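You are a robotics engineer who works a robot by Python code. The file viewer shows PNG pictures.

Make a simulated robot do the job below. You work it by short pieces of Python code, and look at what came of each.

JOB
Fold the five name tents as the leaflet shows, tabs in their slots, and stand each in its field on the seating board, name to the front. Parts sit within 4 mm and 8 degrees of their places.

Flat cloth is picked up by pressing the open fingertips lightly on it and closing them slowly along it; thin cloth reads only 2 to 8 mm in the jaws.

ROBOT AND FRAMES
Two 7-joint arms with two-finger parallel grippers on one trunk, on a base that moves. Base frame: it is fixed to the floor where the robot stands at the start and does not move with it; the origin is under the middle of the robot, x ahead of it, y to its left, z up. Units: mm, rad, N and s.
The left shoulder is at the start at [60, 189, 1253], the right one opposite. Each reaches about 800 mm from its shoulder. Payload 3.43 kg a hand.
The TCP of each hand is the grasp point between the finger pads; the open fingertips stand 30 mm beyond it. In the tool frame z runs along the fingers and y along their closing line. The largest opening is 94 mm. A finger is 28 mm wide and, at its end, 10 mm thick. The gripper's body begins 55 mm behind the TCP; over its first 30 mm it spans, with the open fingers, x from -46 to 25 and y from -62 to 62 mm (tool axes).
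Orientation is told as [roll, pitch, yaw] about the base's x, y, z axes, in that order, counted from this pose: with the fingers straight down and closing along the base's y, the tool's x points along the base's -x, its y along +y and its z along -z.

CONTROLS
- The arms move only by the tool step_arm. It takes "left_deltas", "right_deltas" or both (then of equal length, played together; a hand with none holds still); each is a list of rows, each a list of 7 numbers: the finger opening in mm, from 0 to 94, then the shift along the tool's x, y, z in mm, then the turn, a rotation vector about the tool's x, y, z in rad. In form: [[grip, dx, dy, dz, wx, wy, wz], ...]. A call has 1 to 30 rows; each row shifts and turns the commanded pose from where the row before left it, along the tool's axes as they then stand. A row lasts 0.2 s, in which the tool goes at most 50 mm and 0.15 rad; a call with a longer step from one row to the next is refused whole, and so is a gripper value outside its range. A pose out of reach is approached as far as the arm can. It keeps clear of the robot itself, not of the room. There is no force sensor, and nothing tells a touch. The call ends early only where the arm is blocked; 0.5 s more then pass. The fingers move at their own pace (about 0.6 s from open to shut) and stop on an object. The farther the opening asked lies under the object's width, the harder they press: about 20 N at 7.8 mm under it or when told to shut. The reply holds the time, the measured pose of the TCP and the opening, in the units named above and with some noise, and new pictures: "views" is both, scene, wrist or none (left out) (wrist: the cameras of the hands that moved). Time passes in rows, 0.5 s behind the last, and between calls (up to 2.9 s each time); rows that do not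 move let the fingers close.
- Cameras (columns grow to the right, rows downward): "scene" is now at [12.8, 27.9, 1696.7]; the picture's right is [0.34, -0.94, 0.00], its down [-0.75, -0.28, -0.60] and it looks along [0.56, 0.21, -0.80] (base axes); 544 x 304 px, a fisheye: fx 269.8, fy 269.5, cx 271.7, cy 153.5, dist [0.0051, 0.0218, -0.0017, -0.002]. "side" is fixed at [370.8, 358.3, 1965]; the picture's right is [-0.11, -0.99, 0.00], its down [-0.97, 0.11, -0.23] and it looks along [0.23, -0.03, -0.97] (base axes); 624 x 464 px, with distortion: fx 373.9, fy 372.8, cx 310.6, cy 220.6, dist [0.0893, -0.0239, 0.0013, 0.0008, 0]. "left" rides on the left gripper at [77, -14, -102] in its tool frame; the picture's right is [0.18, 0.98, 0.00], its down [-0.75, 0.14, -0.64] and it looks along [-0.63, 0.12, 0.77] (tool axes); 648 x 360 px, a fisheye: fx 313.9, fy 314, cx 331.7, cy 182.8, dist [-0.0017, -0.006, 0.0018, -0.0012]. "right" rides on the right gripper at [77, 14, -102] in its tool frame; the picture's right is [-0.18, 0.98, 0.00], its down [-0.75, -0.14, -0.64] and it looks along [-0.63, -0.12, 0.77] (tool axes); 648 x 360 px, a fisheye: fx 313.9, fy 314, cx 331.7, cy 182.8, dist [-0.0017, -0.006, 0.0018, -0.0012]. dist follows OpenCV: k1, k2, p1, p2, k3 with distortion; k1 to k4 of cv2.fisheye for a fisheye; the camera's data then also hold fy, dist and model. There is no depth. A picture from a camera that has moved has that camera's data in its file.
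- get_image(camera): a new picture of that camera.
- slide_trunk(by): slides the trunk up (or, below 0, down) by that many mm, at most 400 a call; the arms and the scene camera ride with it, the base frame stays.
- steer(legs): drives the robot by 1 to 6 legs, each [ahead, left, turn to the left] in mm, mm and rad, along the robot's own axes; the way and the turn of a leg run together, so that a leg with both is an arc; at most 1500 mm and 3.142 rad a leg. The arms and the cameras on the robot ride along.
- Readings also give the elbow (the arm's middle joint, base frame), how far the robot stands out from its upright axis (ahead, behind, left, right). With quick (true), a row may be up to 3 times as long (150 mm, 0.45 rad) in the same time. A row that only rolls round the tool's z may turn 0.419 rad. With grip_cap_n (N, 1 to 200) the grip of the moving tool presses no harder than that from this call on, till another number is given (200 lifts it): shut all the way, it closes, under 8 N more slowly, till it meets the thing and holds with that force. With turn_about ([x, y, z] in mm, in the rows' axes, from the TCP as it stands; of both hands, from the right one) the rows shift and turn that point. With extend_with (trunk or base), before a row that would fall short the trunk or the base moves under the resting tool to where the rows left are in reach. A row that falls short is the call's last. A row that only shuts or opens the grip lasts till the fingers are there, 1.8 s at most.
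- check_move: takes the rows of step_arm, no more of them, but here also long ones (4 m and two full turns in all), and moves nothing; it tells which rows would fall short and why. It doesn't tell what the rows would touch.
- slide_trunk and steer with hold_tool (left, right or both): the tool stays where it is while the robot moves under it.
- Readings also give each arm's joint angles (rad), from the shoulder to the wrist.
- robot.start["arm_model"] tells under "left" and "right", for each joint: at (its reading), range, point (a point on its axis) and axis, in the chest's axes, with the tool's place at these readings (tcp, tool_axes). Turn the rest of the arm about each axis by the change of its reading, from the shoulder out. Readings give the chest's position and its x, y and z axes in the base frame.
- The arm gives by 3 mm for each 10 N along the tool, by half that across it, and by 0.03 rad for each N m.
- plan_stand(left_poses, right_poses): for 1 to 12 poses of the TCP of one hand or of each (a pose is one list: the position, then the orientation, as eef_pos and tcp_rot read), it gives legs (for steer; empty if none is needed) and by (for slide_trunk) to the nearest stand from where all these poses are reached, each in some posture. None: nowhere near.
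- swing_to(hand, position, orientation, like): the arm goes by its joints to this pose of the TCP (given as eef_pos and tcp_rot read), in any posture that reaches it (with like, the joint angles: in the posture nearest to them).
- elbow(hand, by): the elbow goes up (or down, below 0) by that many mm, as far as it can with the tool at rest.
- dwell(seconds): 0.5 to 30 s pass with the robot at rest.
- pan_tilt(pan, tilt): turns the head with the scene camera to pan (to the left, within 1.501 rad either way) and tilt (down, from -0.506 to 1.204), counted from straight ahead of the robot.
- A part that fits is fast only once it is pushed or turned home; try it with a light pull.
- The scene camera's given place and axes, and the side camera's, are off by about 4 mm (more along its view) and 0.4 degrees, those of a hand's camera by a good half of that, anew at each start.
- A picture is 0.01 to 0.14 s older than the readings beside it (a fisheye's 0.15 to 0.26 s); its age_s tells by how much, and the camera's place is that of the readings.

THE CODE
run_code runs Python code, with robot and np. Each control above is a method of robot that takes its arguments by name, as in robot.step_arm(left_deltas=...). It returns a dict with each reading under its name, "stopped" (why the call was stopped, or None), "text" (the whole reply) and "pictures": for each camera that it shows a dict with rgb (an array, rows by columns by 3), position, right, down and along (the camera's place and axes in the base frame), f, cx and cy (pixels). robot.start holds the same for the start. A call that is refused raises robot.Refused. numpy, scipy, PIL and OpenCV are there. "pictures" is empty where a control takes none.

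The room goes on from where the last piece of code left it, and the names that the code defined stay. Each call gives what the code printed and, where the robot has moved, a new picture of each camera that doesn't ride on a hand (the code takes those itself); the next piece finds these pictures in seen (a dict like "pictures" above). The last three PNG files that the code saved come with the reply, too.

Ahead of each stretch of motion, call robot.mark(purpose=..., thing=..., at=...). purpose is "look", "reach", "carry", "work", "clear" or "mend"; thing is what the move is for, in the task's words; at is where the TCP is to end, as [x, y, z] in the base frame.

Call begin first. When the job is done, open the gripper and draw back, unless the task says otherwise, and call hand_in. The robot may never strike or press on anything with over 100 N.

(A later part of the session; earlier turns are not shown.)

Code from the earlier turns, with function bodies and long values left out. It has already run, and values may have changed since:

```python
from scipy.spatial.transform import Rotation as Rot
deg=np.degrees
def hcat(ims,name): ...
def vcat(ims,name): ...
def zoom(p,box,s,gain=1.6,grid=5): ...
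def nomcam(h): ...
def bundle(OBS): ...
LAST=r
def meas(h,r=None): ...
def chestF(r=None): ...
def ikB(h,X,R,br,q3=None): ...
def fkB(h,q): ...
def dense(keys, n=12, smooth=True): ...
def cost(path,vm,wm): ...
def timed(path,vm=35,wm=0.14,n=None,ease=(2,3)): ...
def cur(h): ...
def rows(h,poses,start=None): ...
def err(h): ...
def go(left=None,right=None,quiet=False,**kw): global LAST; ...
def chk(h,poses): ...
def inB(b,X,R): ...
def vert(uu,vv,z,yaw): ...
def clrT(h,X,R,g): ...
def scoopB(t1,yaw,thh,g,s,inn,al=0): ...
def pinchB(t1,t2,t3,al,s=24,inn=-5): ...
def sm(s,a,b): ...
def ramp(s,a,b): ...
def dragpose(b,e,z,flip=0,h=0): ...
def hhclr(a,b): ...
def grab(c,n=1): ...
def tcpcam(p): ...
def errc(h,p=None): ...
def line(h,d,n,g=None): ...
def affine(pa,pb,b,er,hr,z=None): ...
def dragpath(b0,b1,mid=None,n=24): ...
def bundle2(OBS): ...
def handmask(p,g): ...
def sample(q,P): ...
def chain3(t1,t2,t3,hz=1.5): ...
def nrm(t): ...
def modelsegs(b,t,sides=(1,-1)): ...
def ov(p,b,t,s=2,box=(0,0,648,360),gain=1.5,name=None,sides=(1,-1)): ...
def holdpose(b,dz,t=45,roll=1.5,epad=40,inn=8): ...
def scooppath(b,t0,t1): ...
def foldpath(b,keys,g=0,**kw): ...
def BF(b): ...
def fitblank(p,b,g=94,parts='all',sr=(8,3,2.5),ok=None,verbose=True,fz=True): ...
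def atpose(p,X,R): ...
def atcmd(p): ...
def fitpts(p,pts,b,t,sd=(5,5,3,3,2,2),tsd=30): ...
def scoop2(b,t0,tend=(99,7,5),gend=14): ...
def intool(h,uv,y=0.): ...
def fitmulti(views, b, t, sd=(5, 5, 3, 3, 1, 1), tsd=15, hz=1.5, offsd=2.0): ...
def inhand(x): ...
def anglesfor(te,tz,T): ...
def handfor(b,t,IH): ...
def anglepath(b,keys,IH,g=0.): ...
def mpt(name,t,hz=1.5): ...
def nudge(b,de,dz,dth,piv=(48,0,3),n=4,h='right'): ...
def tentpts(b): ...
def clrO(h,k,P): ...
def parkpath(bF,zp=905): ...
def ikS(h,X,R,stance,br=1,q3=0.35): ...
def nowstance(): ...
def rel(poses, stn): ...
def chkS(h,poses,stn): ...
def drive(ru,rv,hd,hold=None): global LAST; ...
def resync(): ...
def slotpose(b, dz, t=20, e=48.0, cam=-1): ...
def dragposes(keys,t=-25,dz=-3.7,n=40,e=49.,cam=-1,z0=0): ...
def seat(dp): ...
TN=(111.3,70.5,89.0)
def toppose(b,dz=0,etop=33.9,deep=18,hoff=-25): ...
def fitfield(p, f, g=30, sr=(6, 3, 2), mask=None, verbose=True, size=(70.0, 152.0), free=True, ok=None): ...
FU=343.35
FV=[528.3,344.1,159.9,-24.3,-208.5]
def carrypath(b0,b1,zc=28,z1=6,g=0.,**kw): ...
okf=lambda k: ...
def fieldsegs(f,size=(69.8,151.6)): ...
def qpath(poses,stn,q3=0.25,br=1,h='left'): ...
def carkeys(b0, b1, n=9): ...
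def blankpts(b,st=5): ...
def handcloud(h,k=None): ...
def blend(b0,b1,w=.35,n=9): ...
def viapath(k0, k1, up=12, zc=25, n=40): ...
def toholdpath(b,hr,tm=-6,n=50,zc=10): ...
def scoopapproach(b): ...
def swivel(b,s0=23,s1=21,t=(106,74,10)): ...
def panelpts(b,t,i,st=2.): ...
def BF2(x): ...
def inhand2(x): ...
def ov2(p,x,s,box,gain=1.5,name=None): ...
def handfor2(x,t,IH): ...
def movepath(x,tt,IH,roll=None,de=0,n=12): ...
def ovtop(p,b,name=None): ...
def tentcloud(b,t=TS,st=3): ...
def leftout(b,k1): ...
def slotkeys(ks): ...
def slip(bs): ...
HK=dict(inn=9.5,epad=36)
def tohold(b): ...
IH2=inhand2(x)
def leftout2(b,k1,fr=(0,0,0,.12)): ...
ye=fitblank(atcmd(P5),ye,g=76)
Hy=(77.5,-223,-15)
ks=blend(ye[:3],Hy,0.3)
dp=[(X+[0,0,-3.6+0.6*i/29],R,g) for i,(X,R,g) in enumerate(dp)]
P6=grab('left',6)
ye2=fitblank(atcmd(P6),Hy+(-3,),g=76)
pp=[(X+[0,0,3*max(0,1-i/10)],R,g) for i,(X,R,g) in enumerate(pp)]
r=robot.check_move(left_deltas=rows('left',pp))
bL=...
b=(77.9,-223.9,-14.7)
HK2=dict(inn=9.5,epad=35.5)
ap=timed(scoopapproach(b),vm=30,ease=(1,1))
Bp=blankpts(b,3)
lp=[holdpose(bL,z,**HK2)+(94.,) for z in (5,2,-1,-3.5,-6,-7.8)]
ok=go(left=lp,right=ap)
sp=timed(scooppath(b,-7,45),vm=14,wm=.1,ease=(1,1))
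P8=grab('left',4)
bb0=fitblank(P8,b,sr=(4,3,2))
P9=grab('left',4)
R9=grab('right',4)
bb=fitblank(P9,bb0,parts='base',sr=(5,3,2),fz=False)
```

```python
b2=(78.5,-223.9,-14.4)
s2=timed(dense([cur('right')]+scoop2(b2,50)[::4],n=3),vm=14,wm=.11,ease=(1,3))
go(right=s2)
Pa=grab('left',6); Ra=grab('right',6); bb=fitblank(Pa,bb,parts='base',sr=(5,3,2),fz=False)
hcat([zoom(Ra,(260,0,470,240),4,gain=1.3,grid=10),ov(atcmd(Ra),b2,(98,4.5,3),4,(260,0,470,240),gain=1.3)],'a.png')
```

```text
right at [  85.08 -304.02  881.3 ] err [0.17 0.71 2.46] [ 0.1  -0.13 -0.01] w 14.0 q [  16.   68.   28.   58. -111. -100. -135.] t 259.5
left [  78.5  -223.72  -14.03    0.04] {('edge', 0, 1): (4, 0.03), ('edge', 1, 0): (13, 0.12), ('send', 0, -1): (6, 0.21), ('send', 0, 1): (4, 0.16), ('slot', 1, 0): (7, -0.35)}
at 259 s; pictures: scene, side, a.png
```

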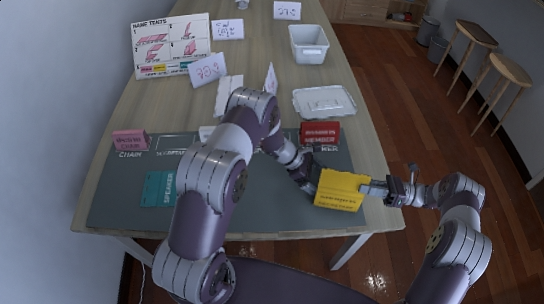

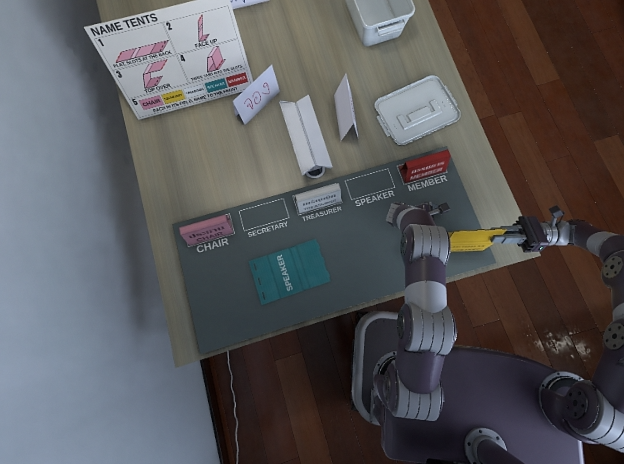

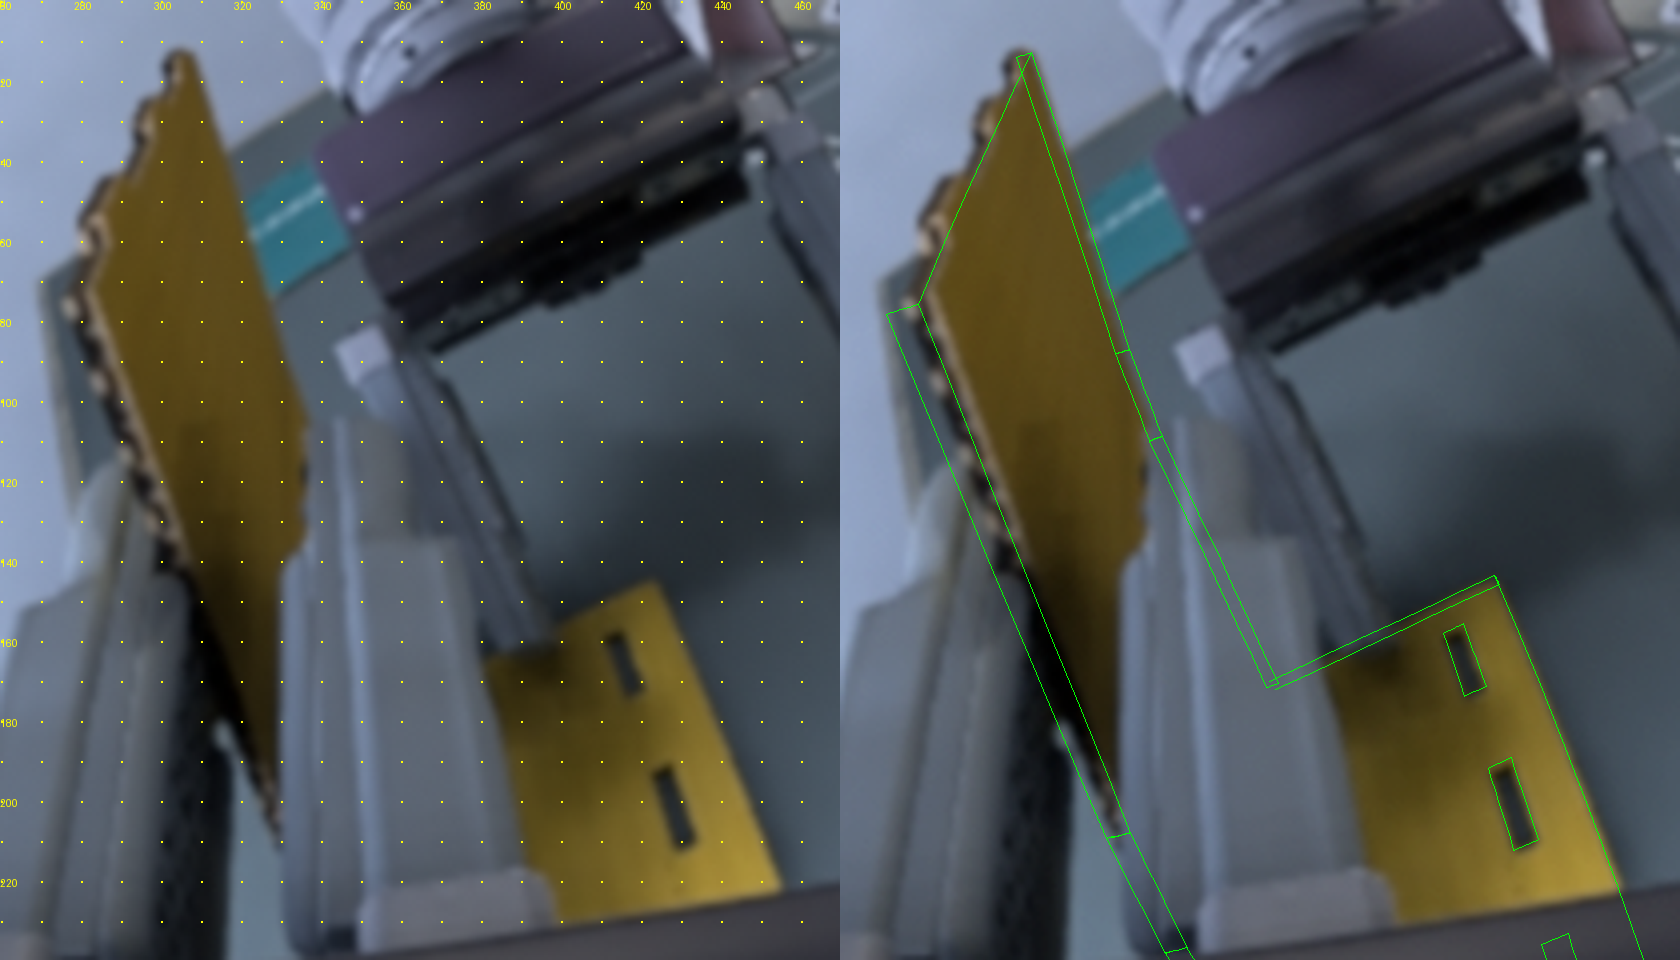

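```python
vR={('rear',1):(423.3,143.7),('slot',47.7):(415.7,165.2),('slot',0):(428.2,201.3),('sh',-1):(282,73),('sh',1):(307.5,12.5)}
x=fitpts(atcmd(Ra),vR,(78.5,-223.7,-14.05,0),(98,4.5,3),sd=(3,3,.4,1,.5,.3),tsd=4)
b3=(x[0]-0.2,x[1],x[2],x[3]-0.3)
k=inB(b3,*pinchB(100,6,3,0))
TM=(106,72,10)
fp=timed(foldpath(b3[:3]+(b3[3]+0.4,),[(100,6,3,0),(107,30,6,0),TM+(0,)],s=23.5),vm=12,wm=.1)
print([round(clrO('right',q,handcloud('left'))) for q in fp[::3]],[round(clrO('right',q,tentpts((FU,FV[4],0)))) for q in fp[::3]])
robot.mark(purpose='work',thing='fold the top of the SECRETARY tent over',at=[float(v) for v in fp[-1][0]])
go(right=[k+(7.,),k+(0.,)])
if 1.5<LAST['right_width']<3.5:
    go(right=fp)
Rb_=grab('right',6); Pb=grab('left',6)
hcat([ov(atcmd(Rb_),b3,TM,2.6,(200,0,520,300),gain=1.2),ov(Pb,bb,TM,2.6,(300,0,648,300),gain=1.1)],'a.png')
```

```text
b [  78.35 -225.52  -13.9     0.36] roll,pitch [-0.12  0.02] t [98.76  4.    2.42] res 0.5
[126, 122, 117, 113, 108, 105] [239, 222, 206, 199, 197, 197]
right at [  85.48 -304.6   881.6 ] err [-0.28  1.81  2.63] [-0.01  0.01 -0.08] w 2.2 q [  16.   68.   28.   57. -112. -101. -136.] t 260.1
right at [ 125.33 -313.5   832.5 ] err [1.79 2.25 1.13] [ 0.02 -0.22  0.06] w 2.2 q [  14.   90.   10.   45. -109. -103.  -50.] t 263.7
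at 264 s; pictures: scene, side, a.png
```

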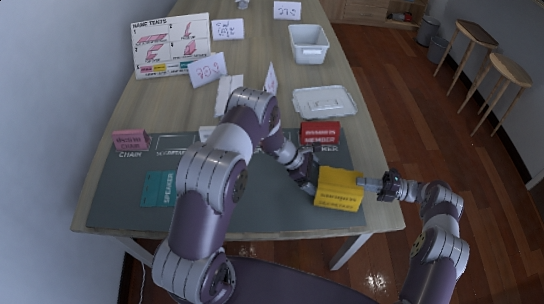

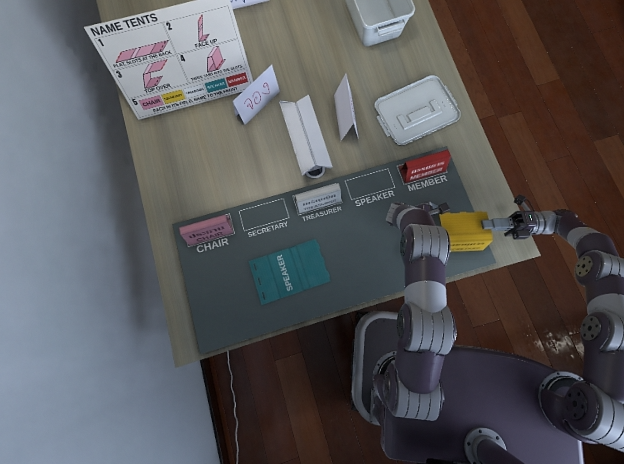

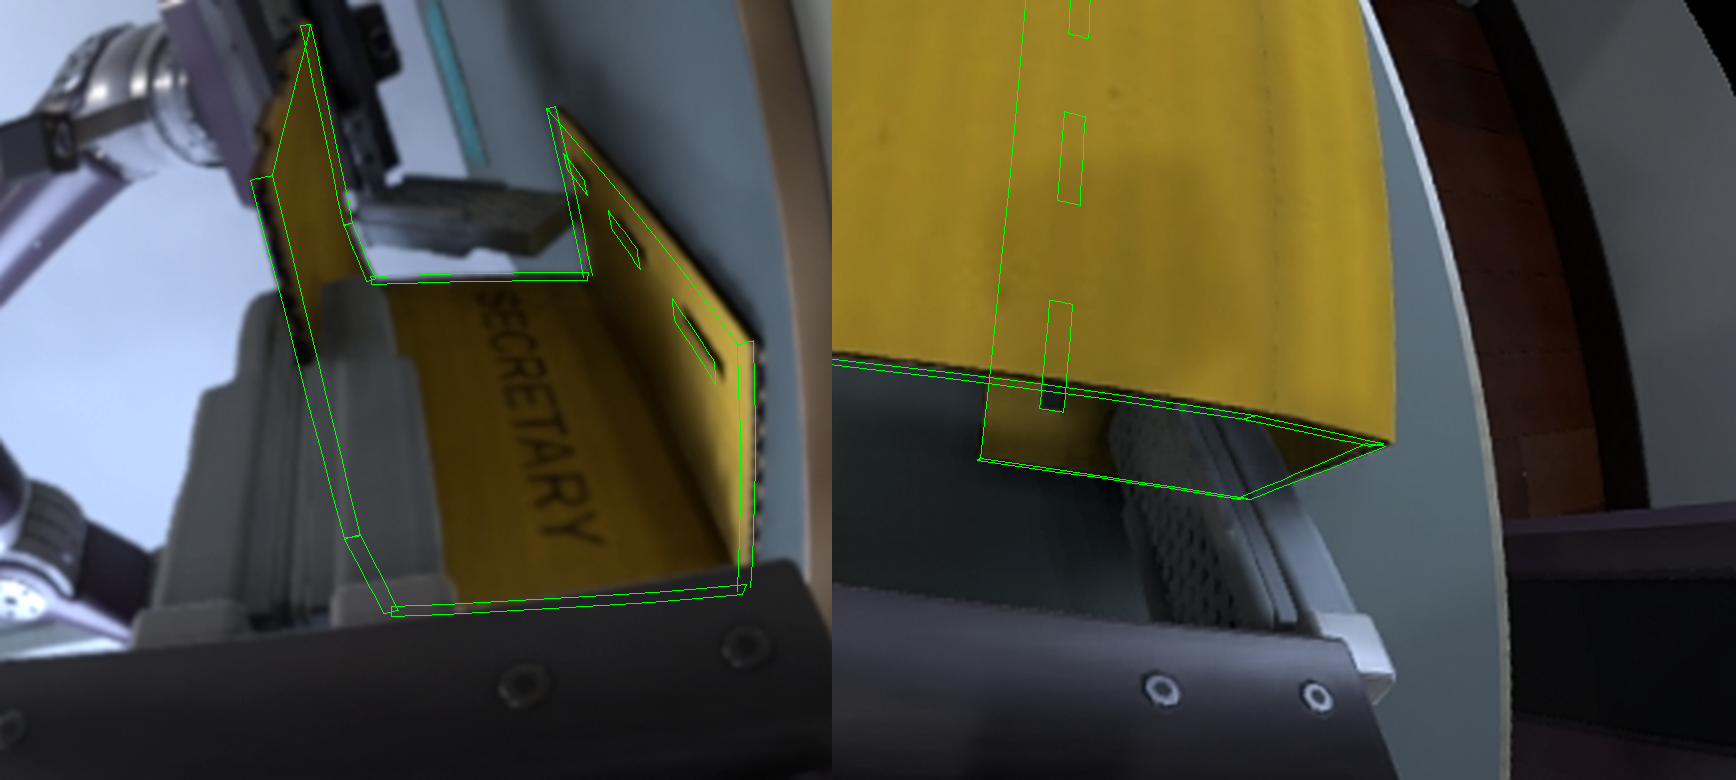

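```python
def swivel2(b,t,s0=23.5,s1=23.5,i1=-13,g=6.0,dz=-1.):
    out=[]
    for f in np.linspace(0,1,20):
        X,R=inB(b,*pinchB(*t,35*f,s=s0+(s1-s0)*f,inn=-5+(i1+5)*f)); out.append((X+[0,0,dz*f],R,g))
    return out
sw=swivel2(b3[:3]+(b3[3]+0.4,),TM); X,R,g=cur('right')
pp=[(X,R,6.0)]+timed(sw,wm=.11,ease=(1,1)); pp+=[pp[-1][:2]+(0.,)]
robot.mark(purpose='work',thing='fold the back of the SECRETARY tent down to the slots',at=[float(v) for v in handfor(b3,TN,IH2)[0]])
go(right=pp)
Rb_=grab('right',8); Pb=grab('left',8)
zoom(Rb_,(280,30,520,240),5,gain=1.6,grid=10).save('a.png')
zoom(Pb,(220,60,540,220),4.5,gain=1.3,grid=10).save('b.png')
```

```text
right at [ 121.37 -322.95  831.9 ] err [-0.25  0.58  1.53] [-0.07 -0.03 -0.01] w 2.2 q [ 17.  66.  30.  75. -81. -84. -75.] t 266.3
at 266 s; pictures: scene, side, a.png, b.png
```

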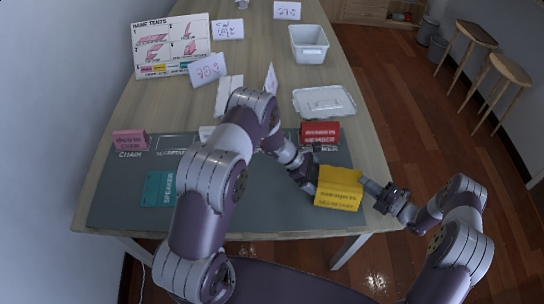

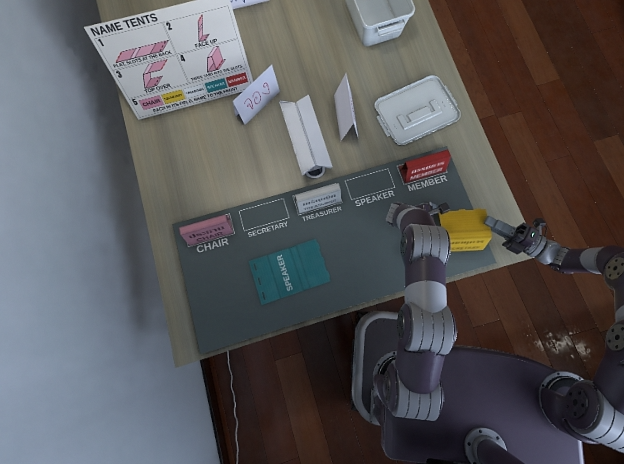

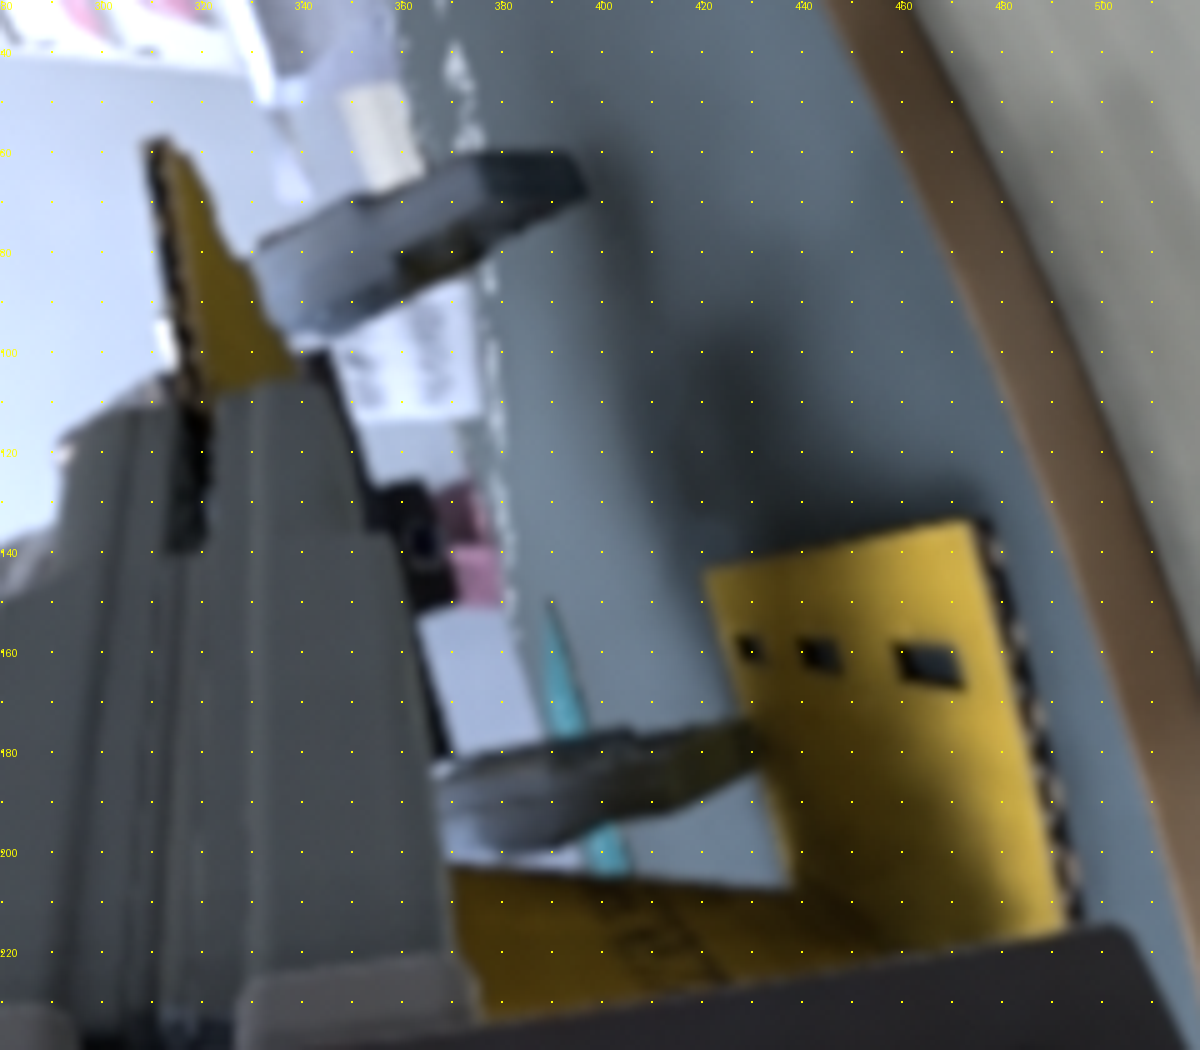

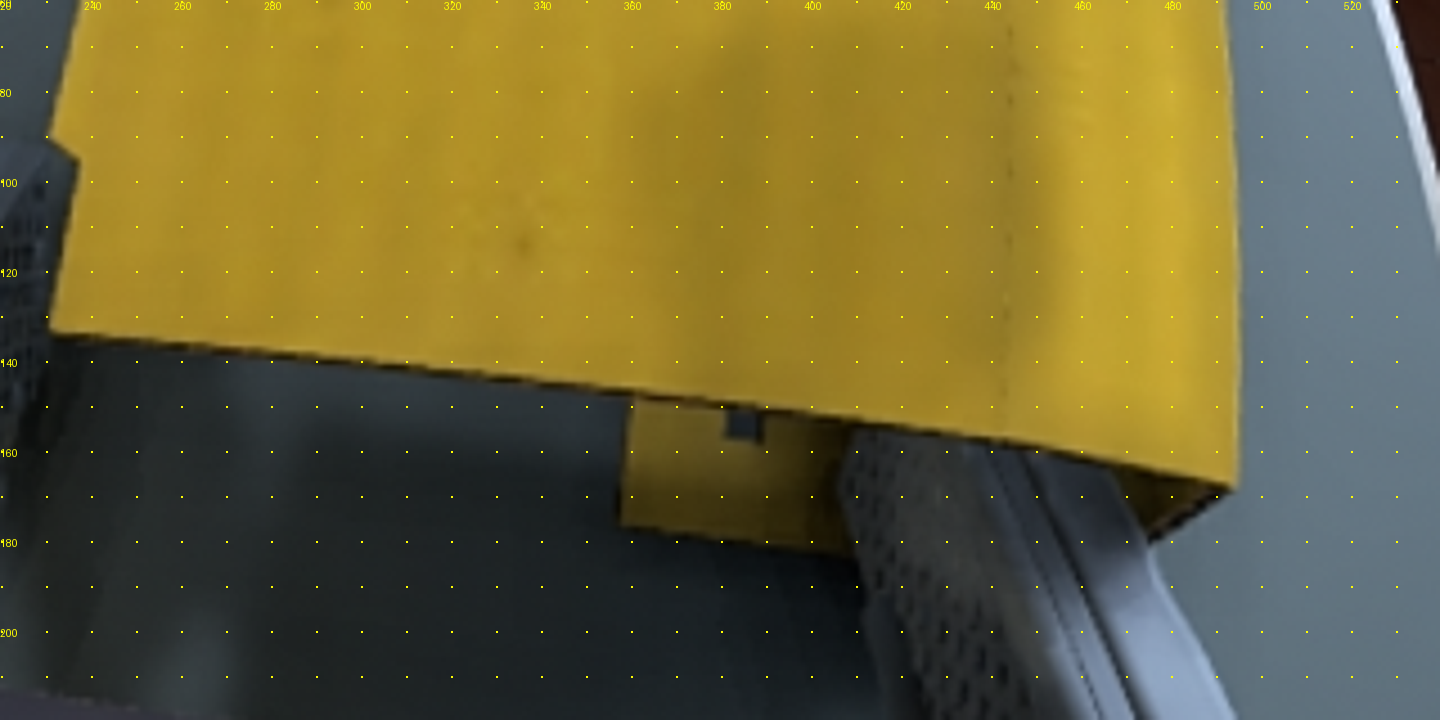

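```python
vR={('rear',1):(420.3,143.2),('rear',-1):(473.2,133.4),('slot',47.7):(430,159.3),('slot',0):(443.8,160.5),('slot',-47.7):(465.4,162.4),('h1',1):(438.5,207.5),('sho',-1):(307.7,58.5),('sh',-1):(313.5,57)}
vL={('rear',1):(357.5,176.2),('h2o',1):(494.6,168),('h3o',1):(442.5,157),('sho',1):(230.4,133)}
x=fitmulti([(atcmd(Rb_),vR),(Pb,vL)],b3,(111,62,12),sd=(3,3,1.5,2,1,.5))
IHp=inhand(x)
```

```text
b [  79.57 -226.07  -13.52   -1.36] roll,pitch [-0.16 -0.1 ] t [112.55  61.29  14.04] off [-0.61  1.25  2.57 -0.04 -0.15  0.19]
[ 0.4  1.3 -0.1  0.4  0.2  0.1  0.3 -0.2 -0.1 -0.5 -1.2 -0.4 -0.5 -0.2  0.3  0.2 -0.3  0.6  1.3 -0.1 -0.3  0.4 -0.1  0.1  0.1  0.3 -0.2 -0.4  0.2  0.1]
s,inn,n [ 13.32 -13.22  -0.61] tilt [ 0.    0.12 -0.37]
at 266 s; pictures: none, as the robot has not moved
```

```python
bR=tuple(x[:4]); tnow=x[6:9]; tb=(103.5,72,76); print(chain3(*tb)[3])
ap,ts=anglepath(bR,[tnow,(107,66,45),tb],IHp); O,Rb=BF(bR); n=len(ap)
ap=[(X+Rb@[-1.5*i/(n-1),0,0],R,g) for i,(X,R,g) in enumerate(ap)]
print(round(clrT('right',*ap[-1])))
go(right=timed(ap,vm=10,wm=.09))
Rb_=grab('right',8); Pb=grab('left',8)
hcat([ov(atcmd(Rb_),bR,tb,3,(230,0,520,270),gain=1.3),zoom(Pb,(330,60,540,200),4,gain=1.4,grid=10)],'a.png')
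zoom(Rb_,(270,10,470,230),5,gain=1.8,grid=10).save('b.png')
```

```text
[61.33  0.    9.75]
28
right at [ 102.28 -318.34  824.4 ] err [1.19 0.24 2.24] [-0.07 -0.   -0.14] w 2.2 q [  13.   60.   17.   83. -111.  -62.    1.] t 269.6
at 270 s; pictures: scene, side, a.png, b.png
```

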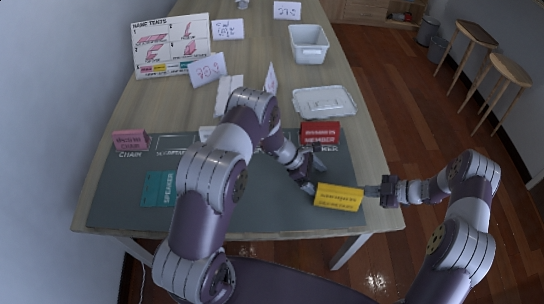

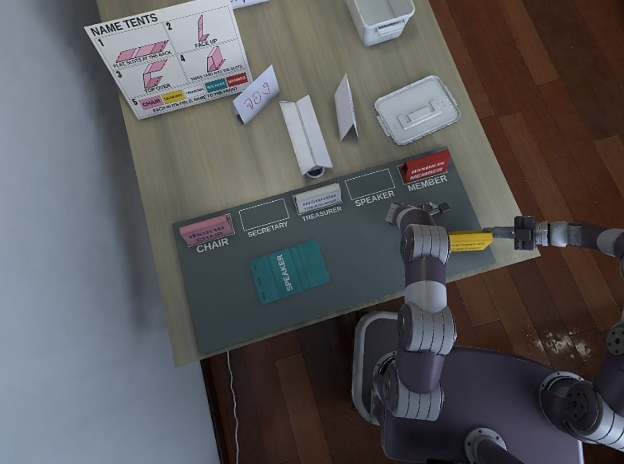

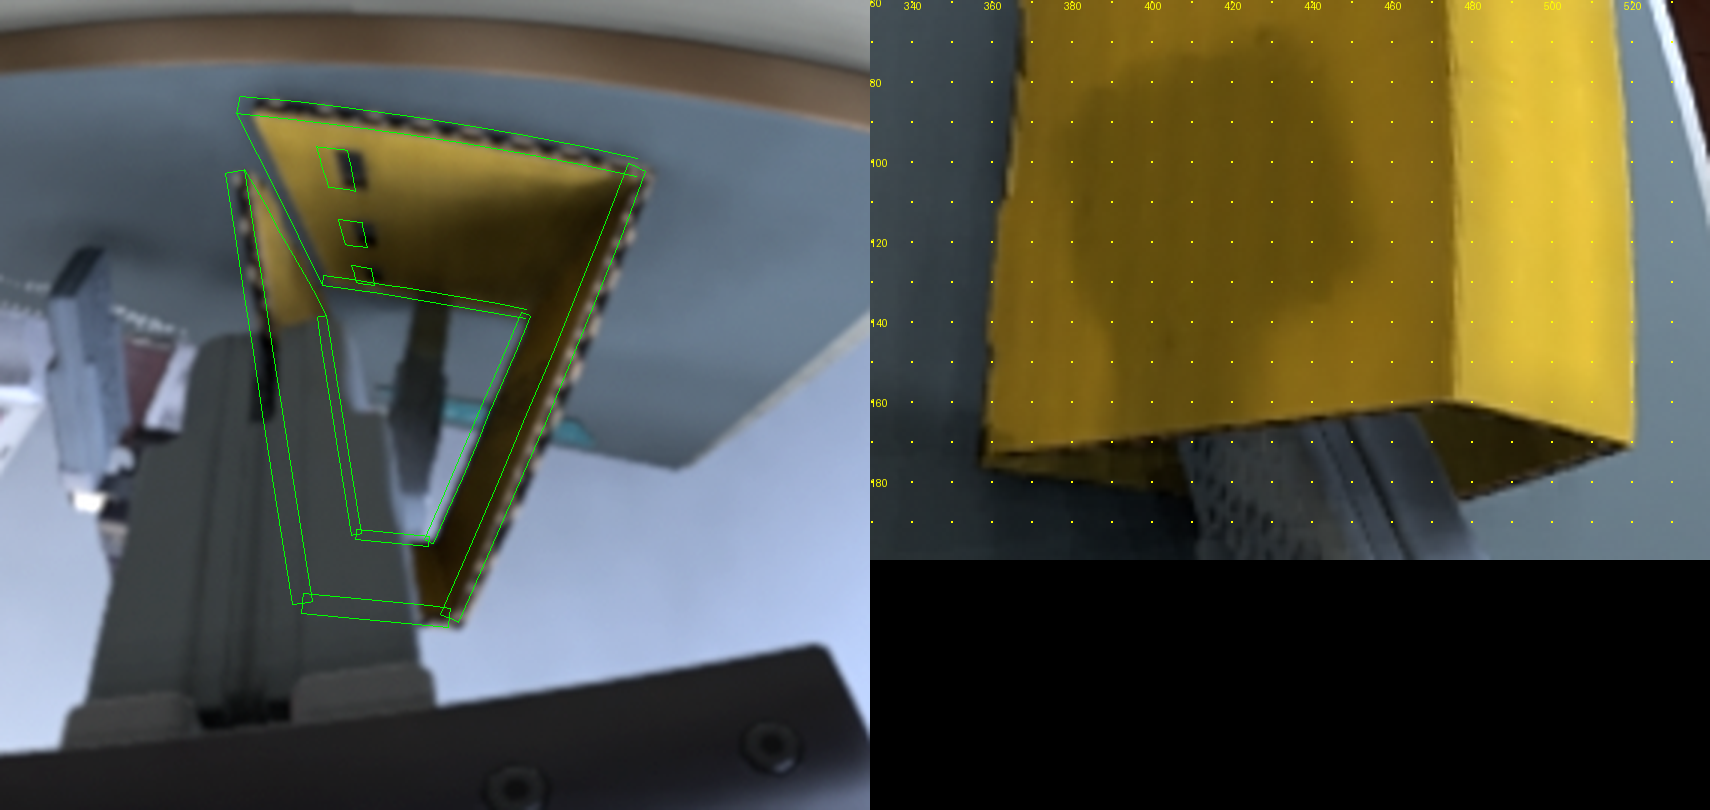

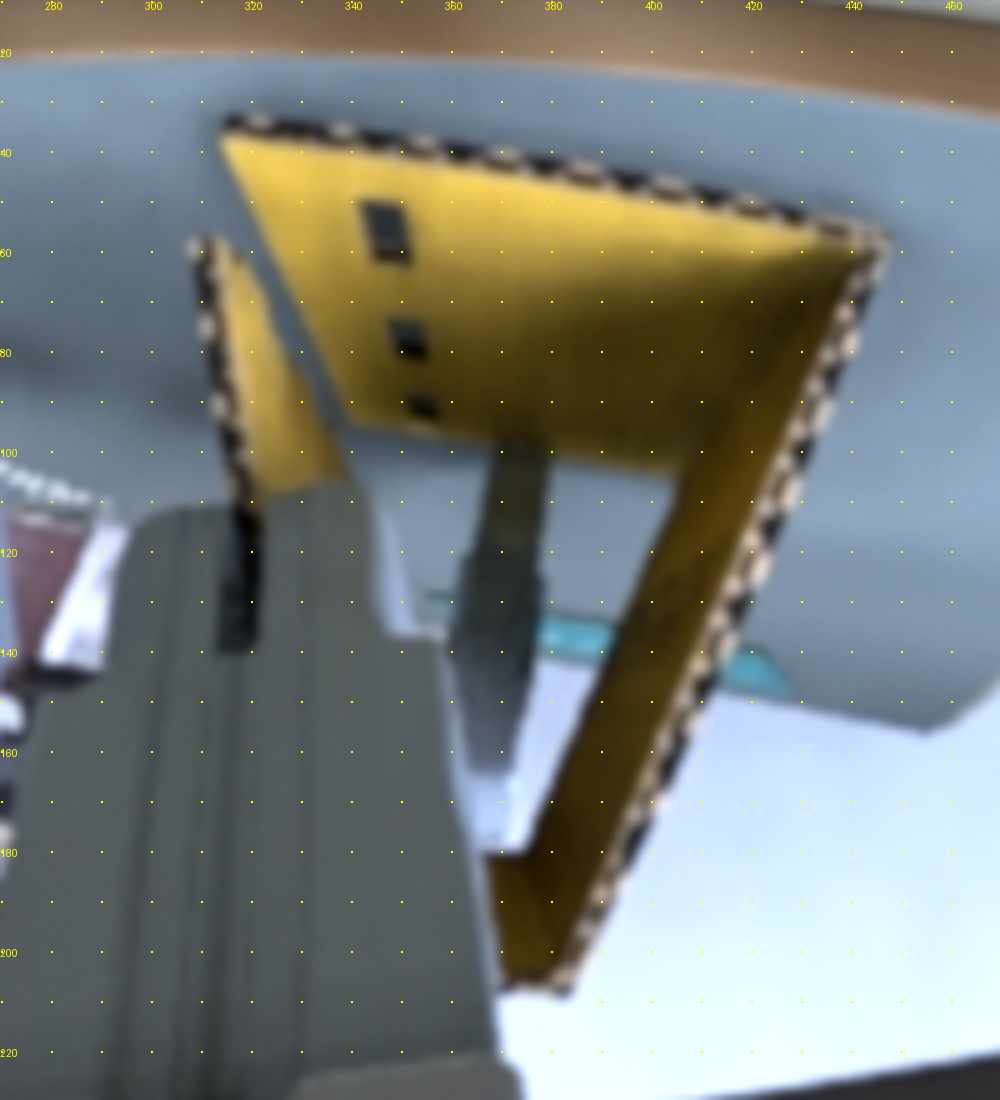

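```python
vR={('rear',-1):(313.2,37.2),('rear',1):(340,94),('h1',-1):(440.5,60),('h1',1):(405,104.7),('slot',-47.7):(346.8,56),('slot',0):(351.2,77.6),('slot',47.7):(354.2,91),('sh',-1):(313.5,57),('sho',-1):(307.5,58.3),('h2',1):(375,180),('h2',-1):(379.5,203.5)}
vL={('rear',1):(357.5,176.2),('sho',1):(359,172.5),('h3o',1):(475,159.3)}
x=fitmulti([(atcmd(Rb_),vR),(Pb,vL)],bR,tb,sd=(5,5,4,4,4,1))
IH2=inhand2(x)
tt=anglesfor(48.2,5.5,265); print(tt)
path=movepath(x,tt,IH2)
robot.mark(purpose='work',thing='bring the tabs of the SECRETARY tent over its slots',at=[float(v) for v in path[-1][0]])
go(right=timed(path,vm=3,wm=.045,ease=(1,1)))
Rb_=grab('right',8); Pb=grab('left',8)
x2=x.copy(); x2[6:9]=tt
hcat([zoom(Rb_,(260,10,460,230),4.5,gain=1.8,grid=10),zoom(Pb,(340,0,560,200),3.8,gain=1.6,grid=10)],'a.png')
ov2(atcmd(Rb_),x2,4.5,(260,10,460,230),name='b.png',gain=1.8)
```

```text
b [  77.67 -224.37  -13.2    -1.11] roll,pitch [-0.19  1.38] t [102.13  74.6   72.43] off [ 1.52 -0.12  3.51  0.04 -0.42 -0.17]
[ 0.1 -0.1  0.4 -0.2  0.5  0.   0.5  2.3 -1.   0.6 -0.3 -0.1 -0.1  0.3 -0.2 -0.  -0.7  0.1 -0.8 -1.8  2.1 -0.4  0.8 -0.1  1.8  0.1 -0.8 -0.3 -0.4 -0.5  1.7
  0.9 -0.3 -0.1]
s,inn,n [ 12.94 -14.89  -0.68] tilt [-0.13  1.08 -0.49] tab [62.3   0.   10.64] T 249.1611486956356
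[105.78  70.17  89.05]
right at [ 103.49 -318.97  822.1 ] err [ 1.32 -0.12  1.8 ] [-0.22 -0.12  0.01] w 2.2 q [  12.   65.   11.   77. -122.  -66.   24.] t 271.6
at 272 s; pictures: scene, side, a.png, b.png
```

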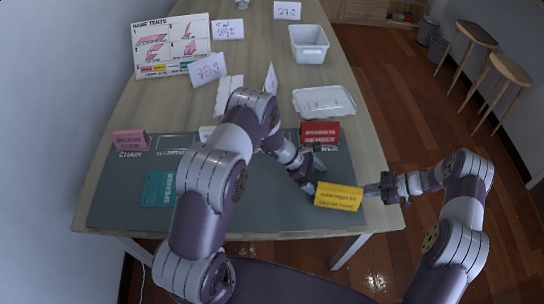

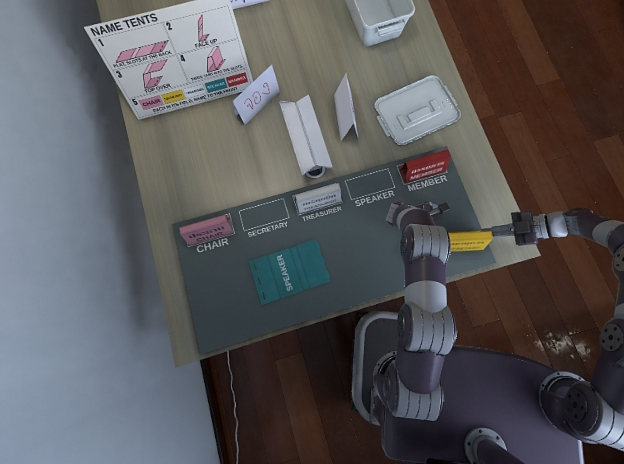

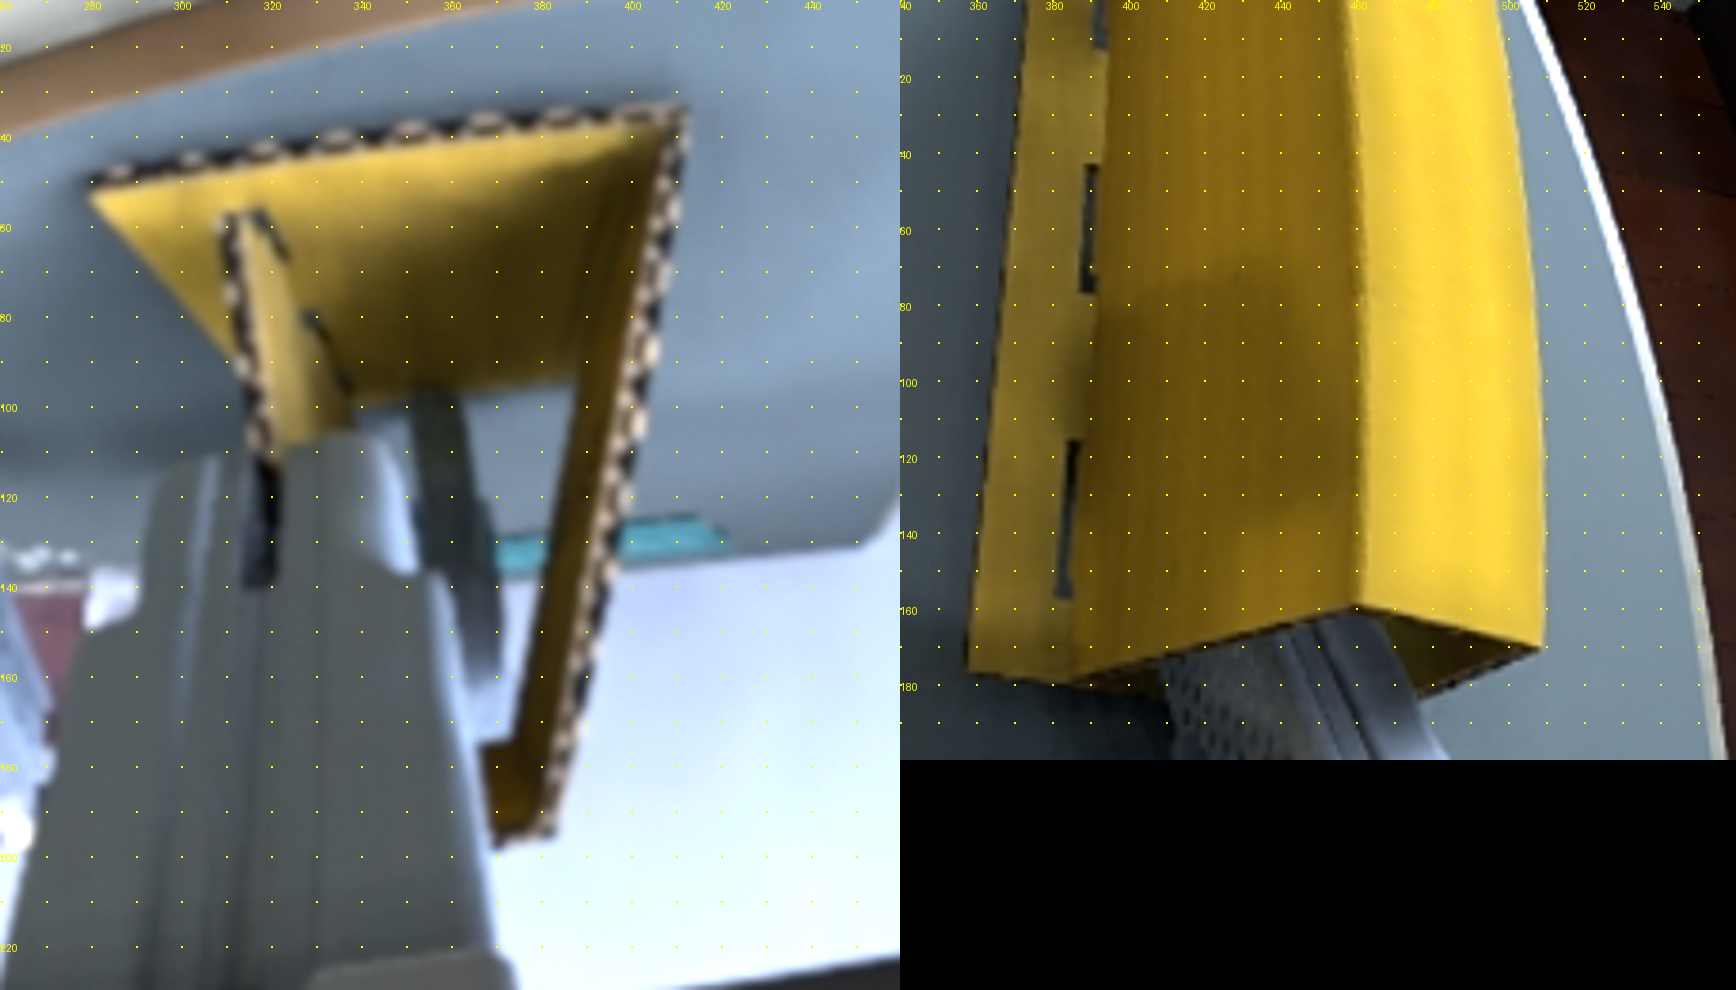

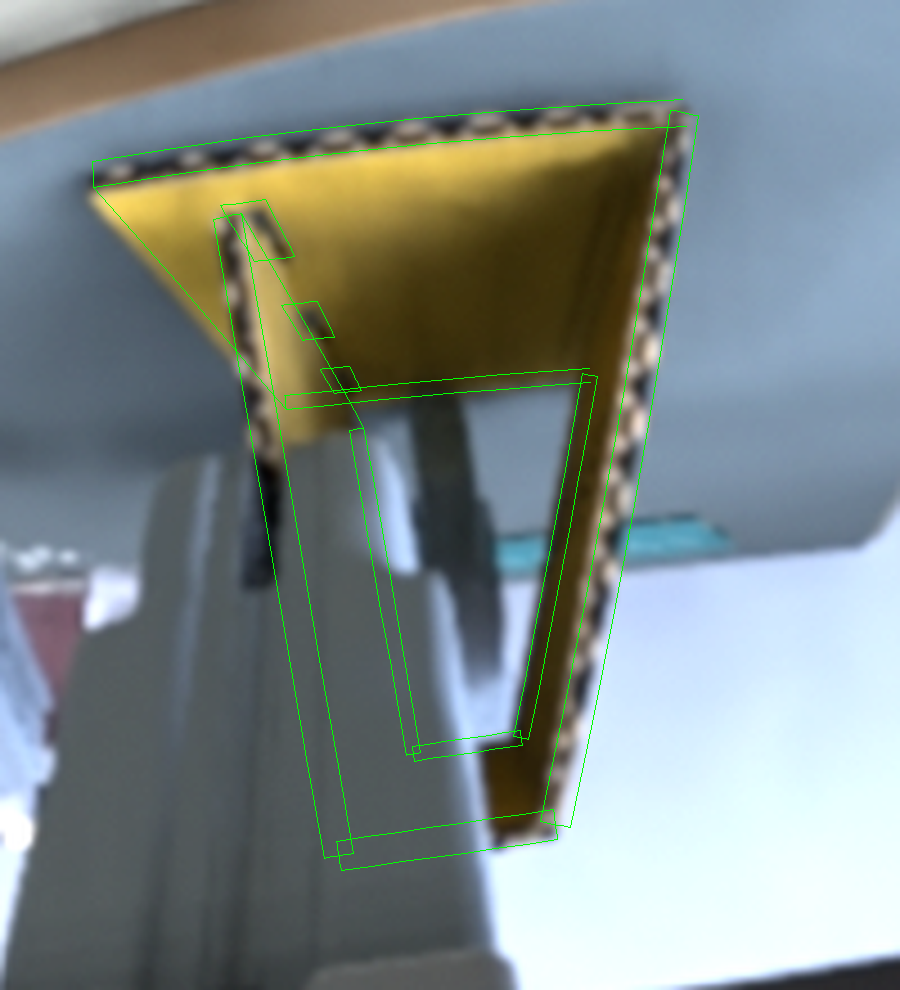

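```python
x3=x.copy(); x3[6:9]=tt
X,R,g=cur('right'); off=X-handfor2(x3,tt,IH2)[0]; TF=(110.8,71,88.5); print(chain3(*TF)[3])
path=[(Xp+off,Rp,0.) for Xp,Rp,_ in movepath(x3,TF,IH2,de=0.7)]; path.append((path[-1][0]+[0,0,-2.6],path[-1][1],0.))
O,Rb=BF(x[:4]); print(Rb.T@(path[-1][0]-X), deg(Rot.from_matrix(path[-1][1]@R.T).as_rotvec()@Rb), round(clrT('right',*path[-1])))
robot.mark(purpose='work',thing='push the tabs of the SECRETARY tent into its slots',at=[float(v) for v in path[-1][0]])
go(right=timed(path,vm=2.2,wm=.04,ease=(1,1)))
Rb_=grab('right',8); Pb=grab('left',8); print(errc('right',Rb_))
hcat([zoom(Rb_,(260,10,460,230),4.5,gain=1.8,grid=10),zoom(Pb,(340,0,560,200),3.8,gain=1.5,grid=10)],'a.png')
```

```text
[48.02  0.    0.95]
[ 5.65 -0.02 -7.12] [ 0.    5.3  -0.02] 21
right at [ 108.42 -320.38  817.4 ] err [ 0.75 -0.23  4.21] [ 0.19 -0.26  0.  ] w 2.2 q [  11.   69.    9.   73. -126.  -69.   32.] t 273.0
(array([0.5 , 1.62, 4.01]), array([ 0.14, -0.09,  0.15]), array([0., 0., 0.]))
at 273 s; pictures: scene, side, a.png
```

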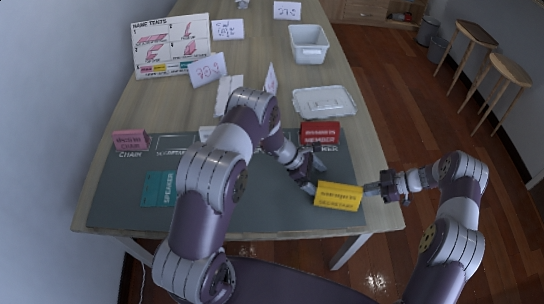

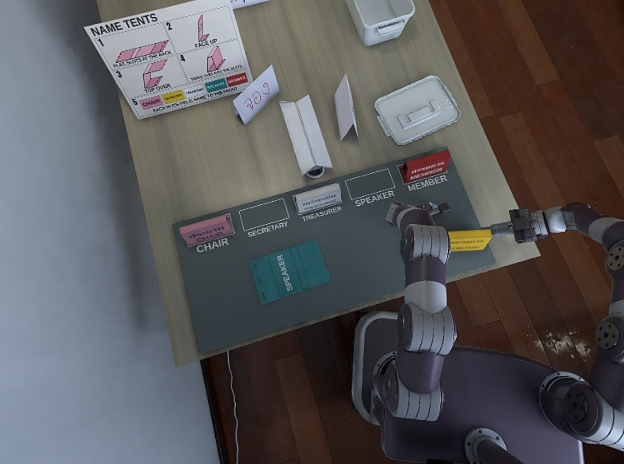

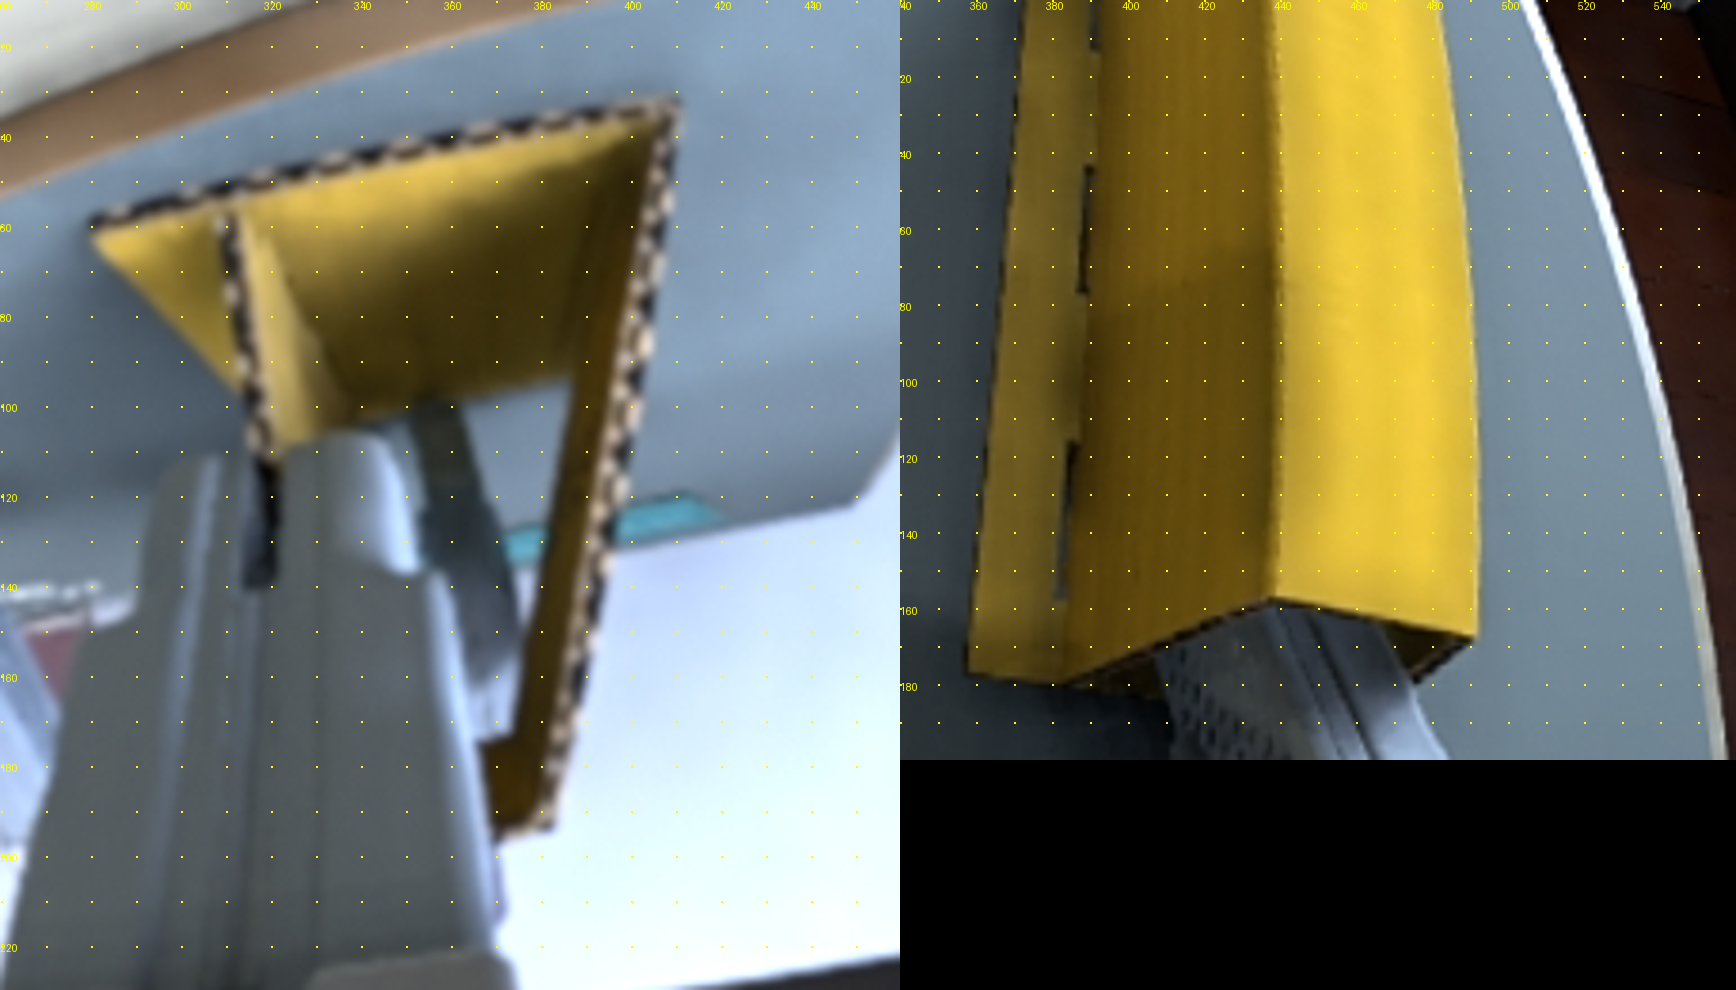

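```python
robot.mark(purpose='work',thing='light pull on the tabs of the SECRETARY tent',at=[float(v) for v in cur('right')[0]+[0,0,7]])
go(right=line('right',[0,0,7],3))
Rc=grab('right',8); Pc=grab('left',8); print(errc('right',Rc))
hcat([zoom(Rb_,(250,10,450,130),4,gain=2,grid=10),zoom(Rc,(250,10,450,130),4,gain=2,grid=10)],'a.png')
hcat([zoom(Pb,(350,0,520,200),4,gain=1.5,grid=10),zoom(Pc,(350,0,520,200),4,gain=1.5,grid=10)],'b.png')
```

```text
right at [ 109.88 -319.02  819.7 ] err [ 2.22  1.13 -0.49] [-0.81 -0.2   0.31] w 2.4 q [  11.   67.    9.   74. -126.  -68.   32.] t 274.0
(array([0.03, 2.26, 0.4 ]), array([-0.93, -0.16,  0.18]), array([0., 0., 0.]))
at 274 s; pictures: scene, side, a.png, b.png
```

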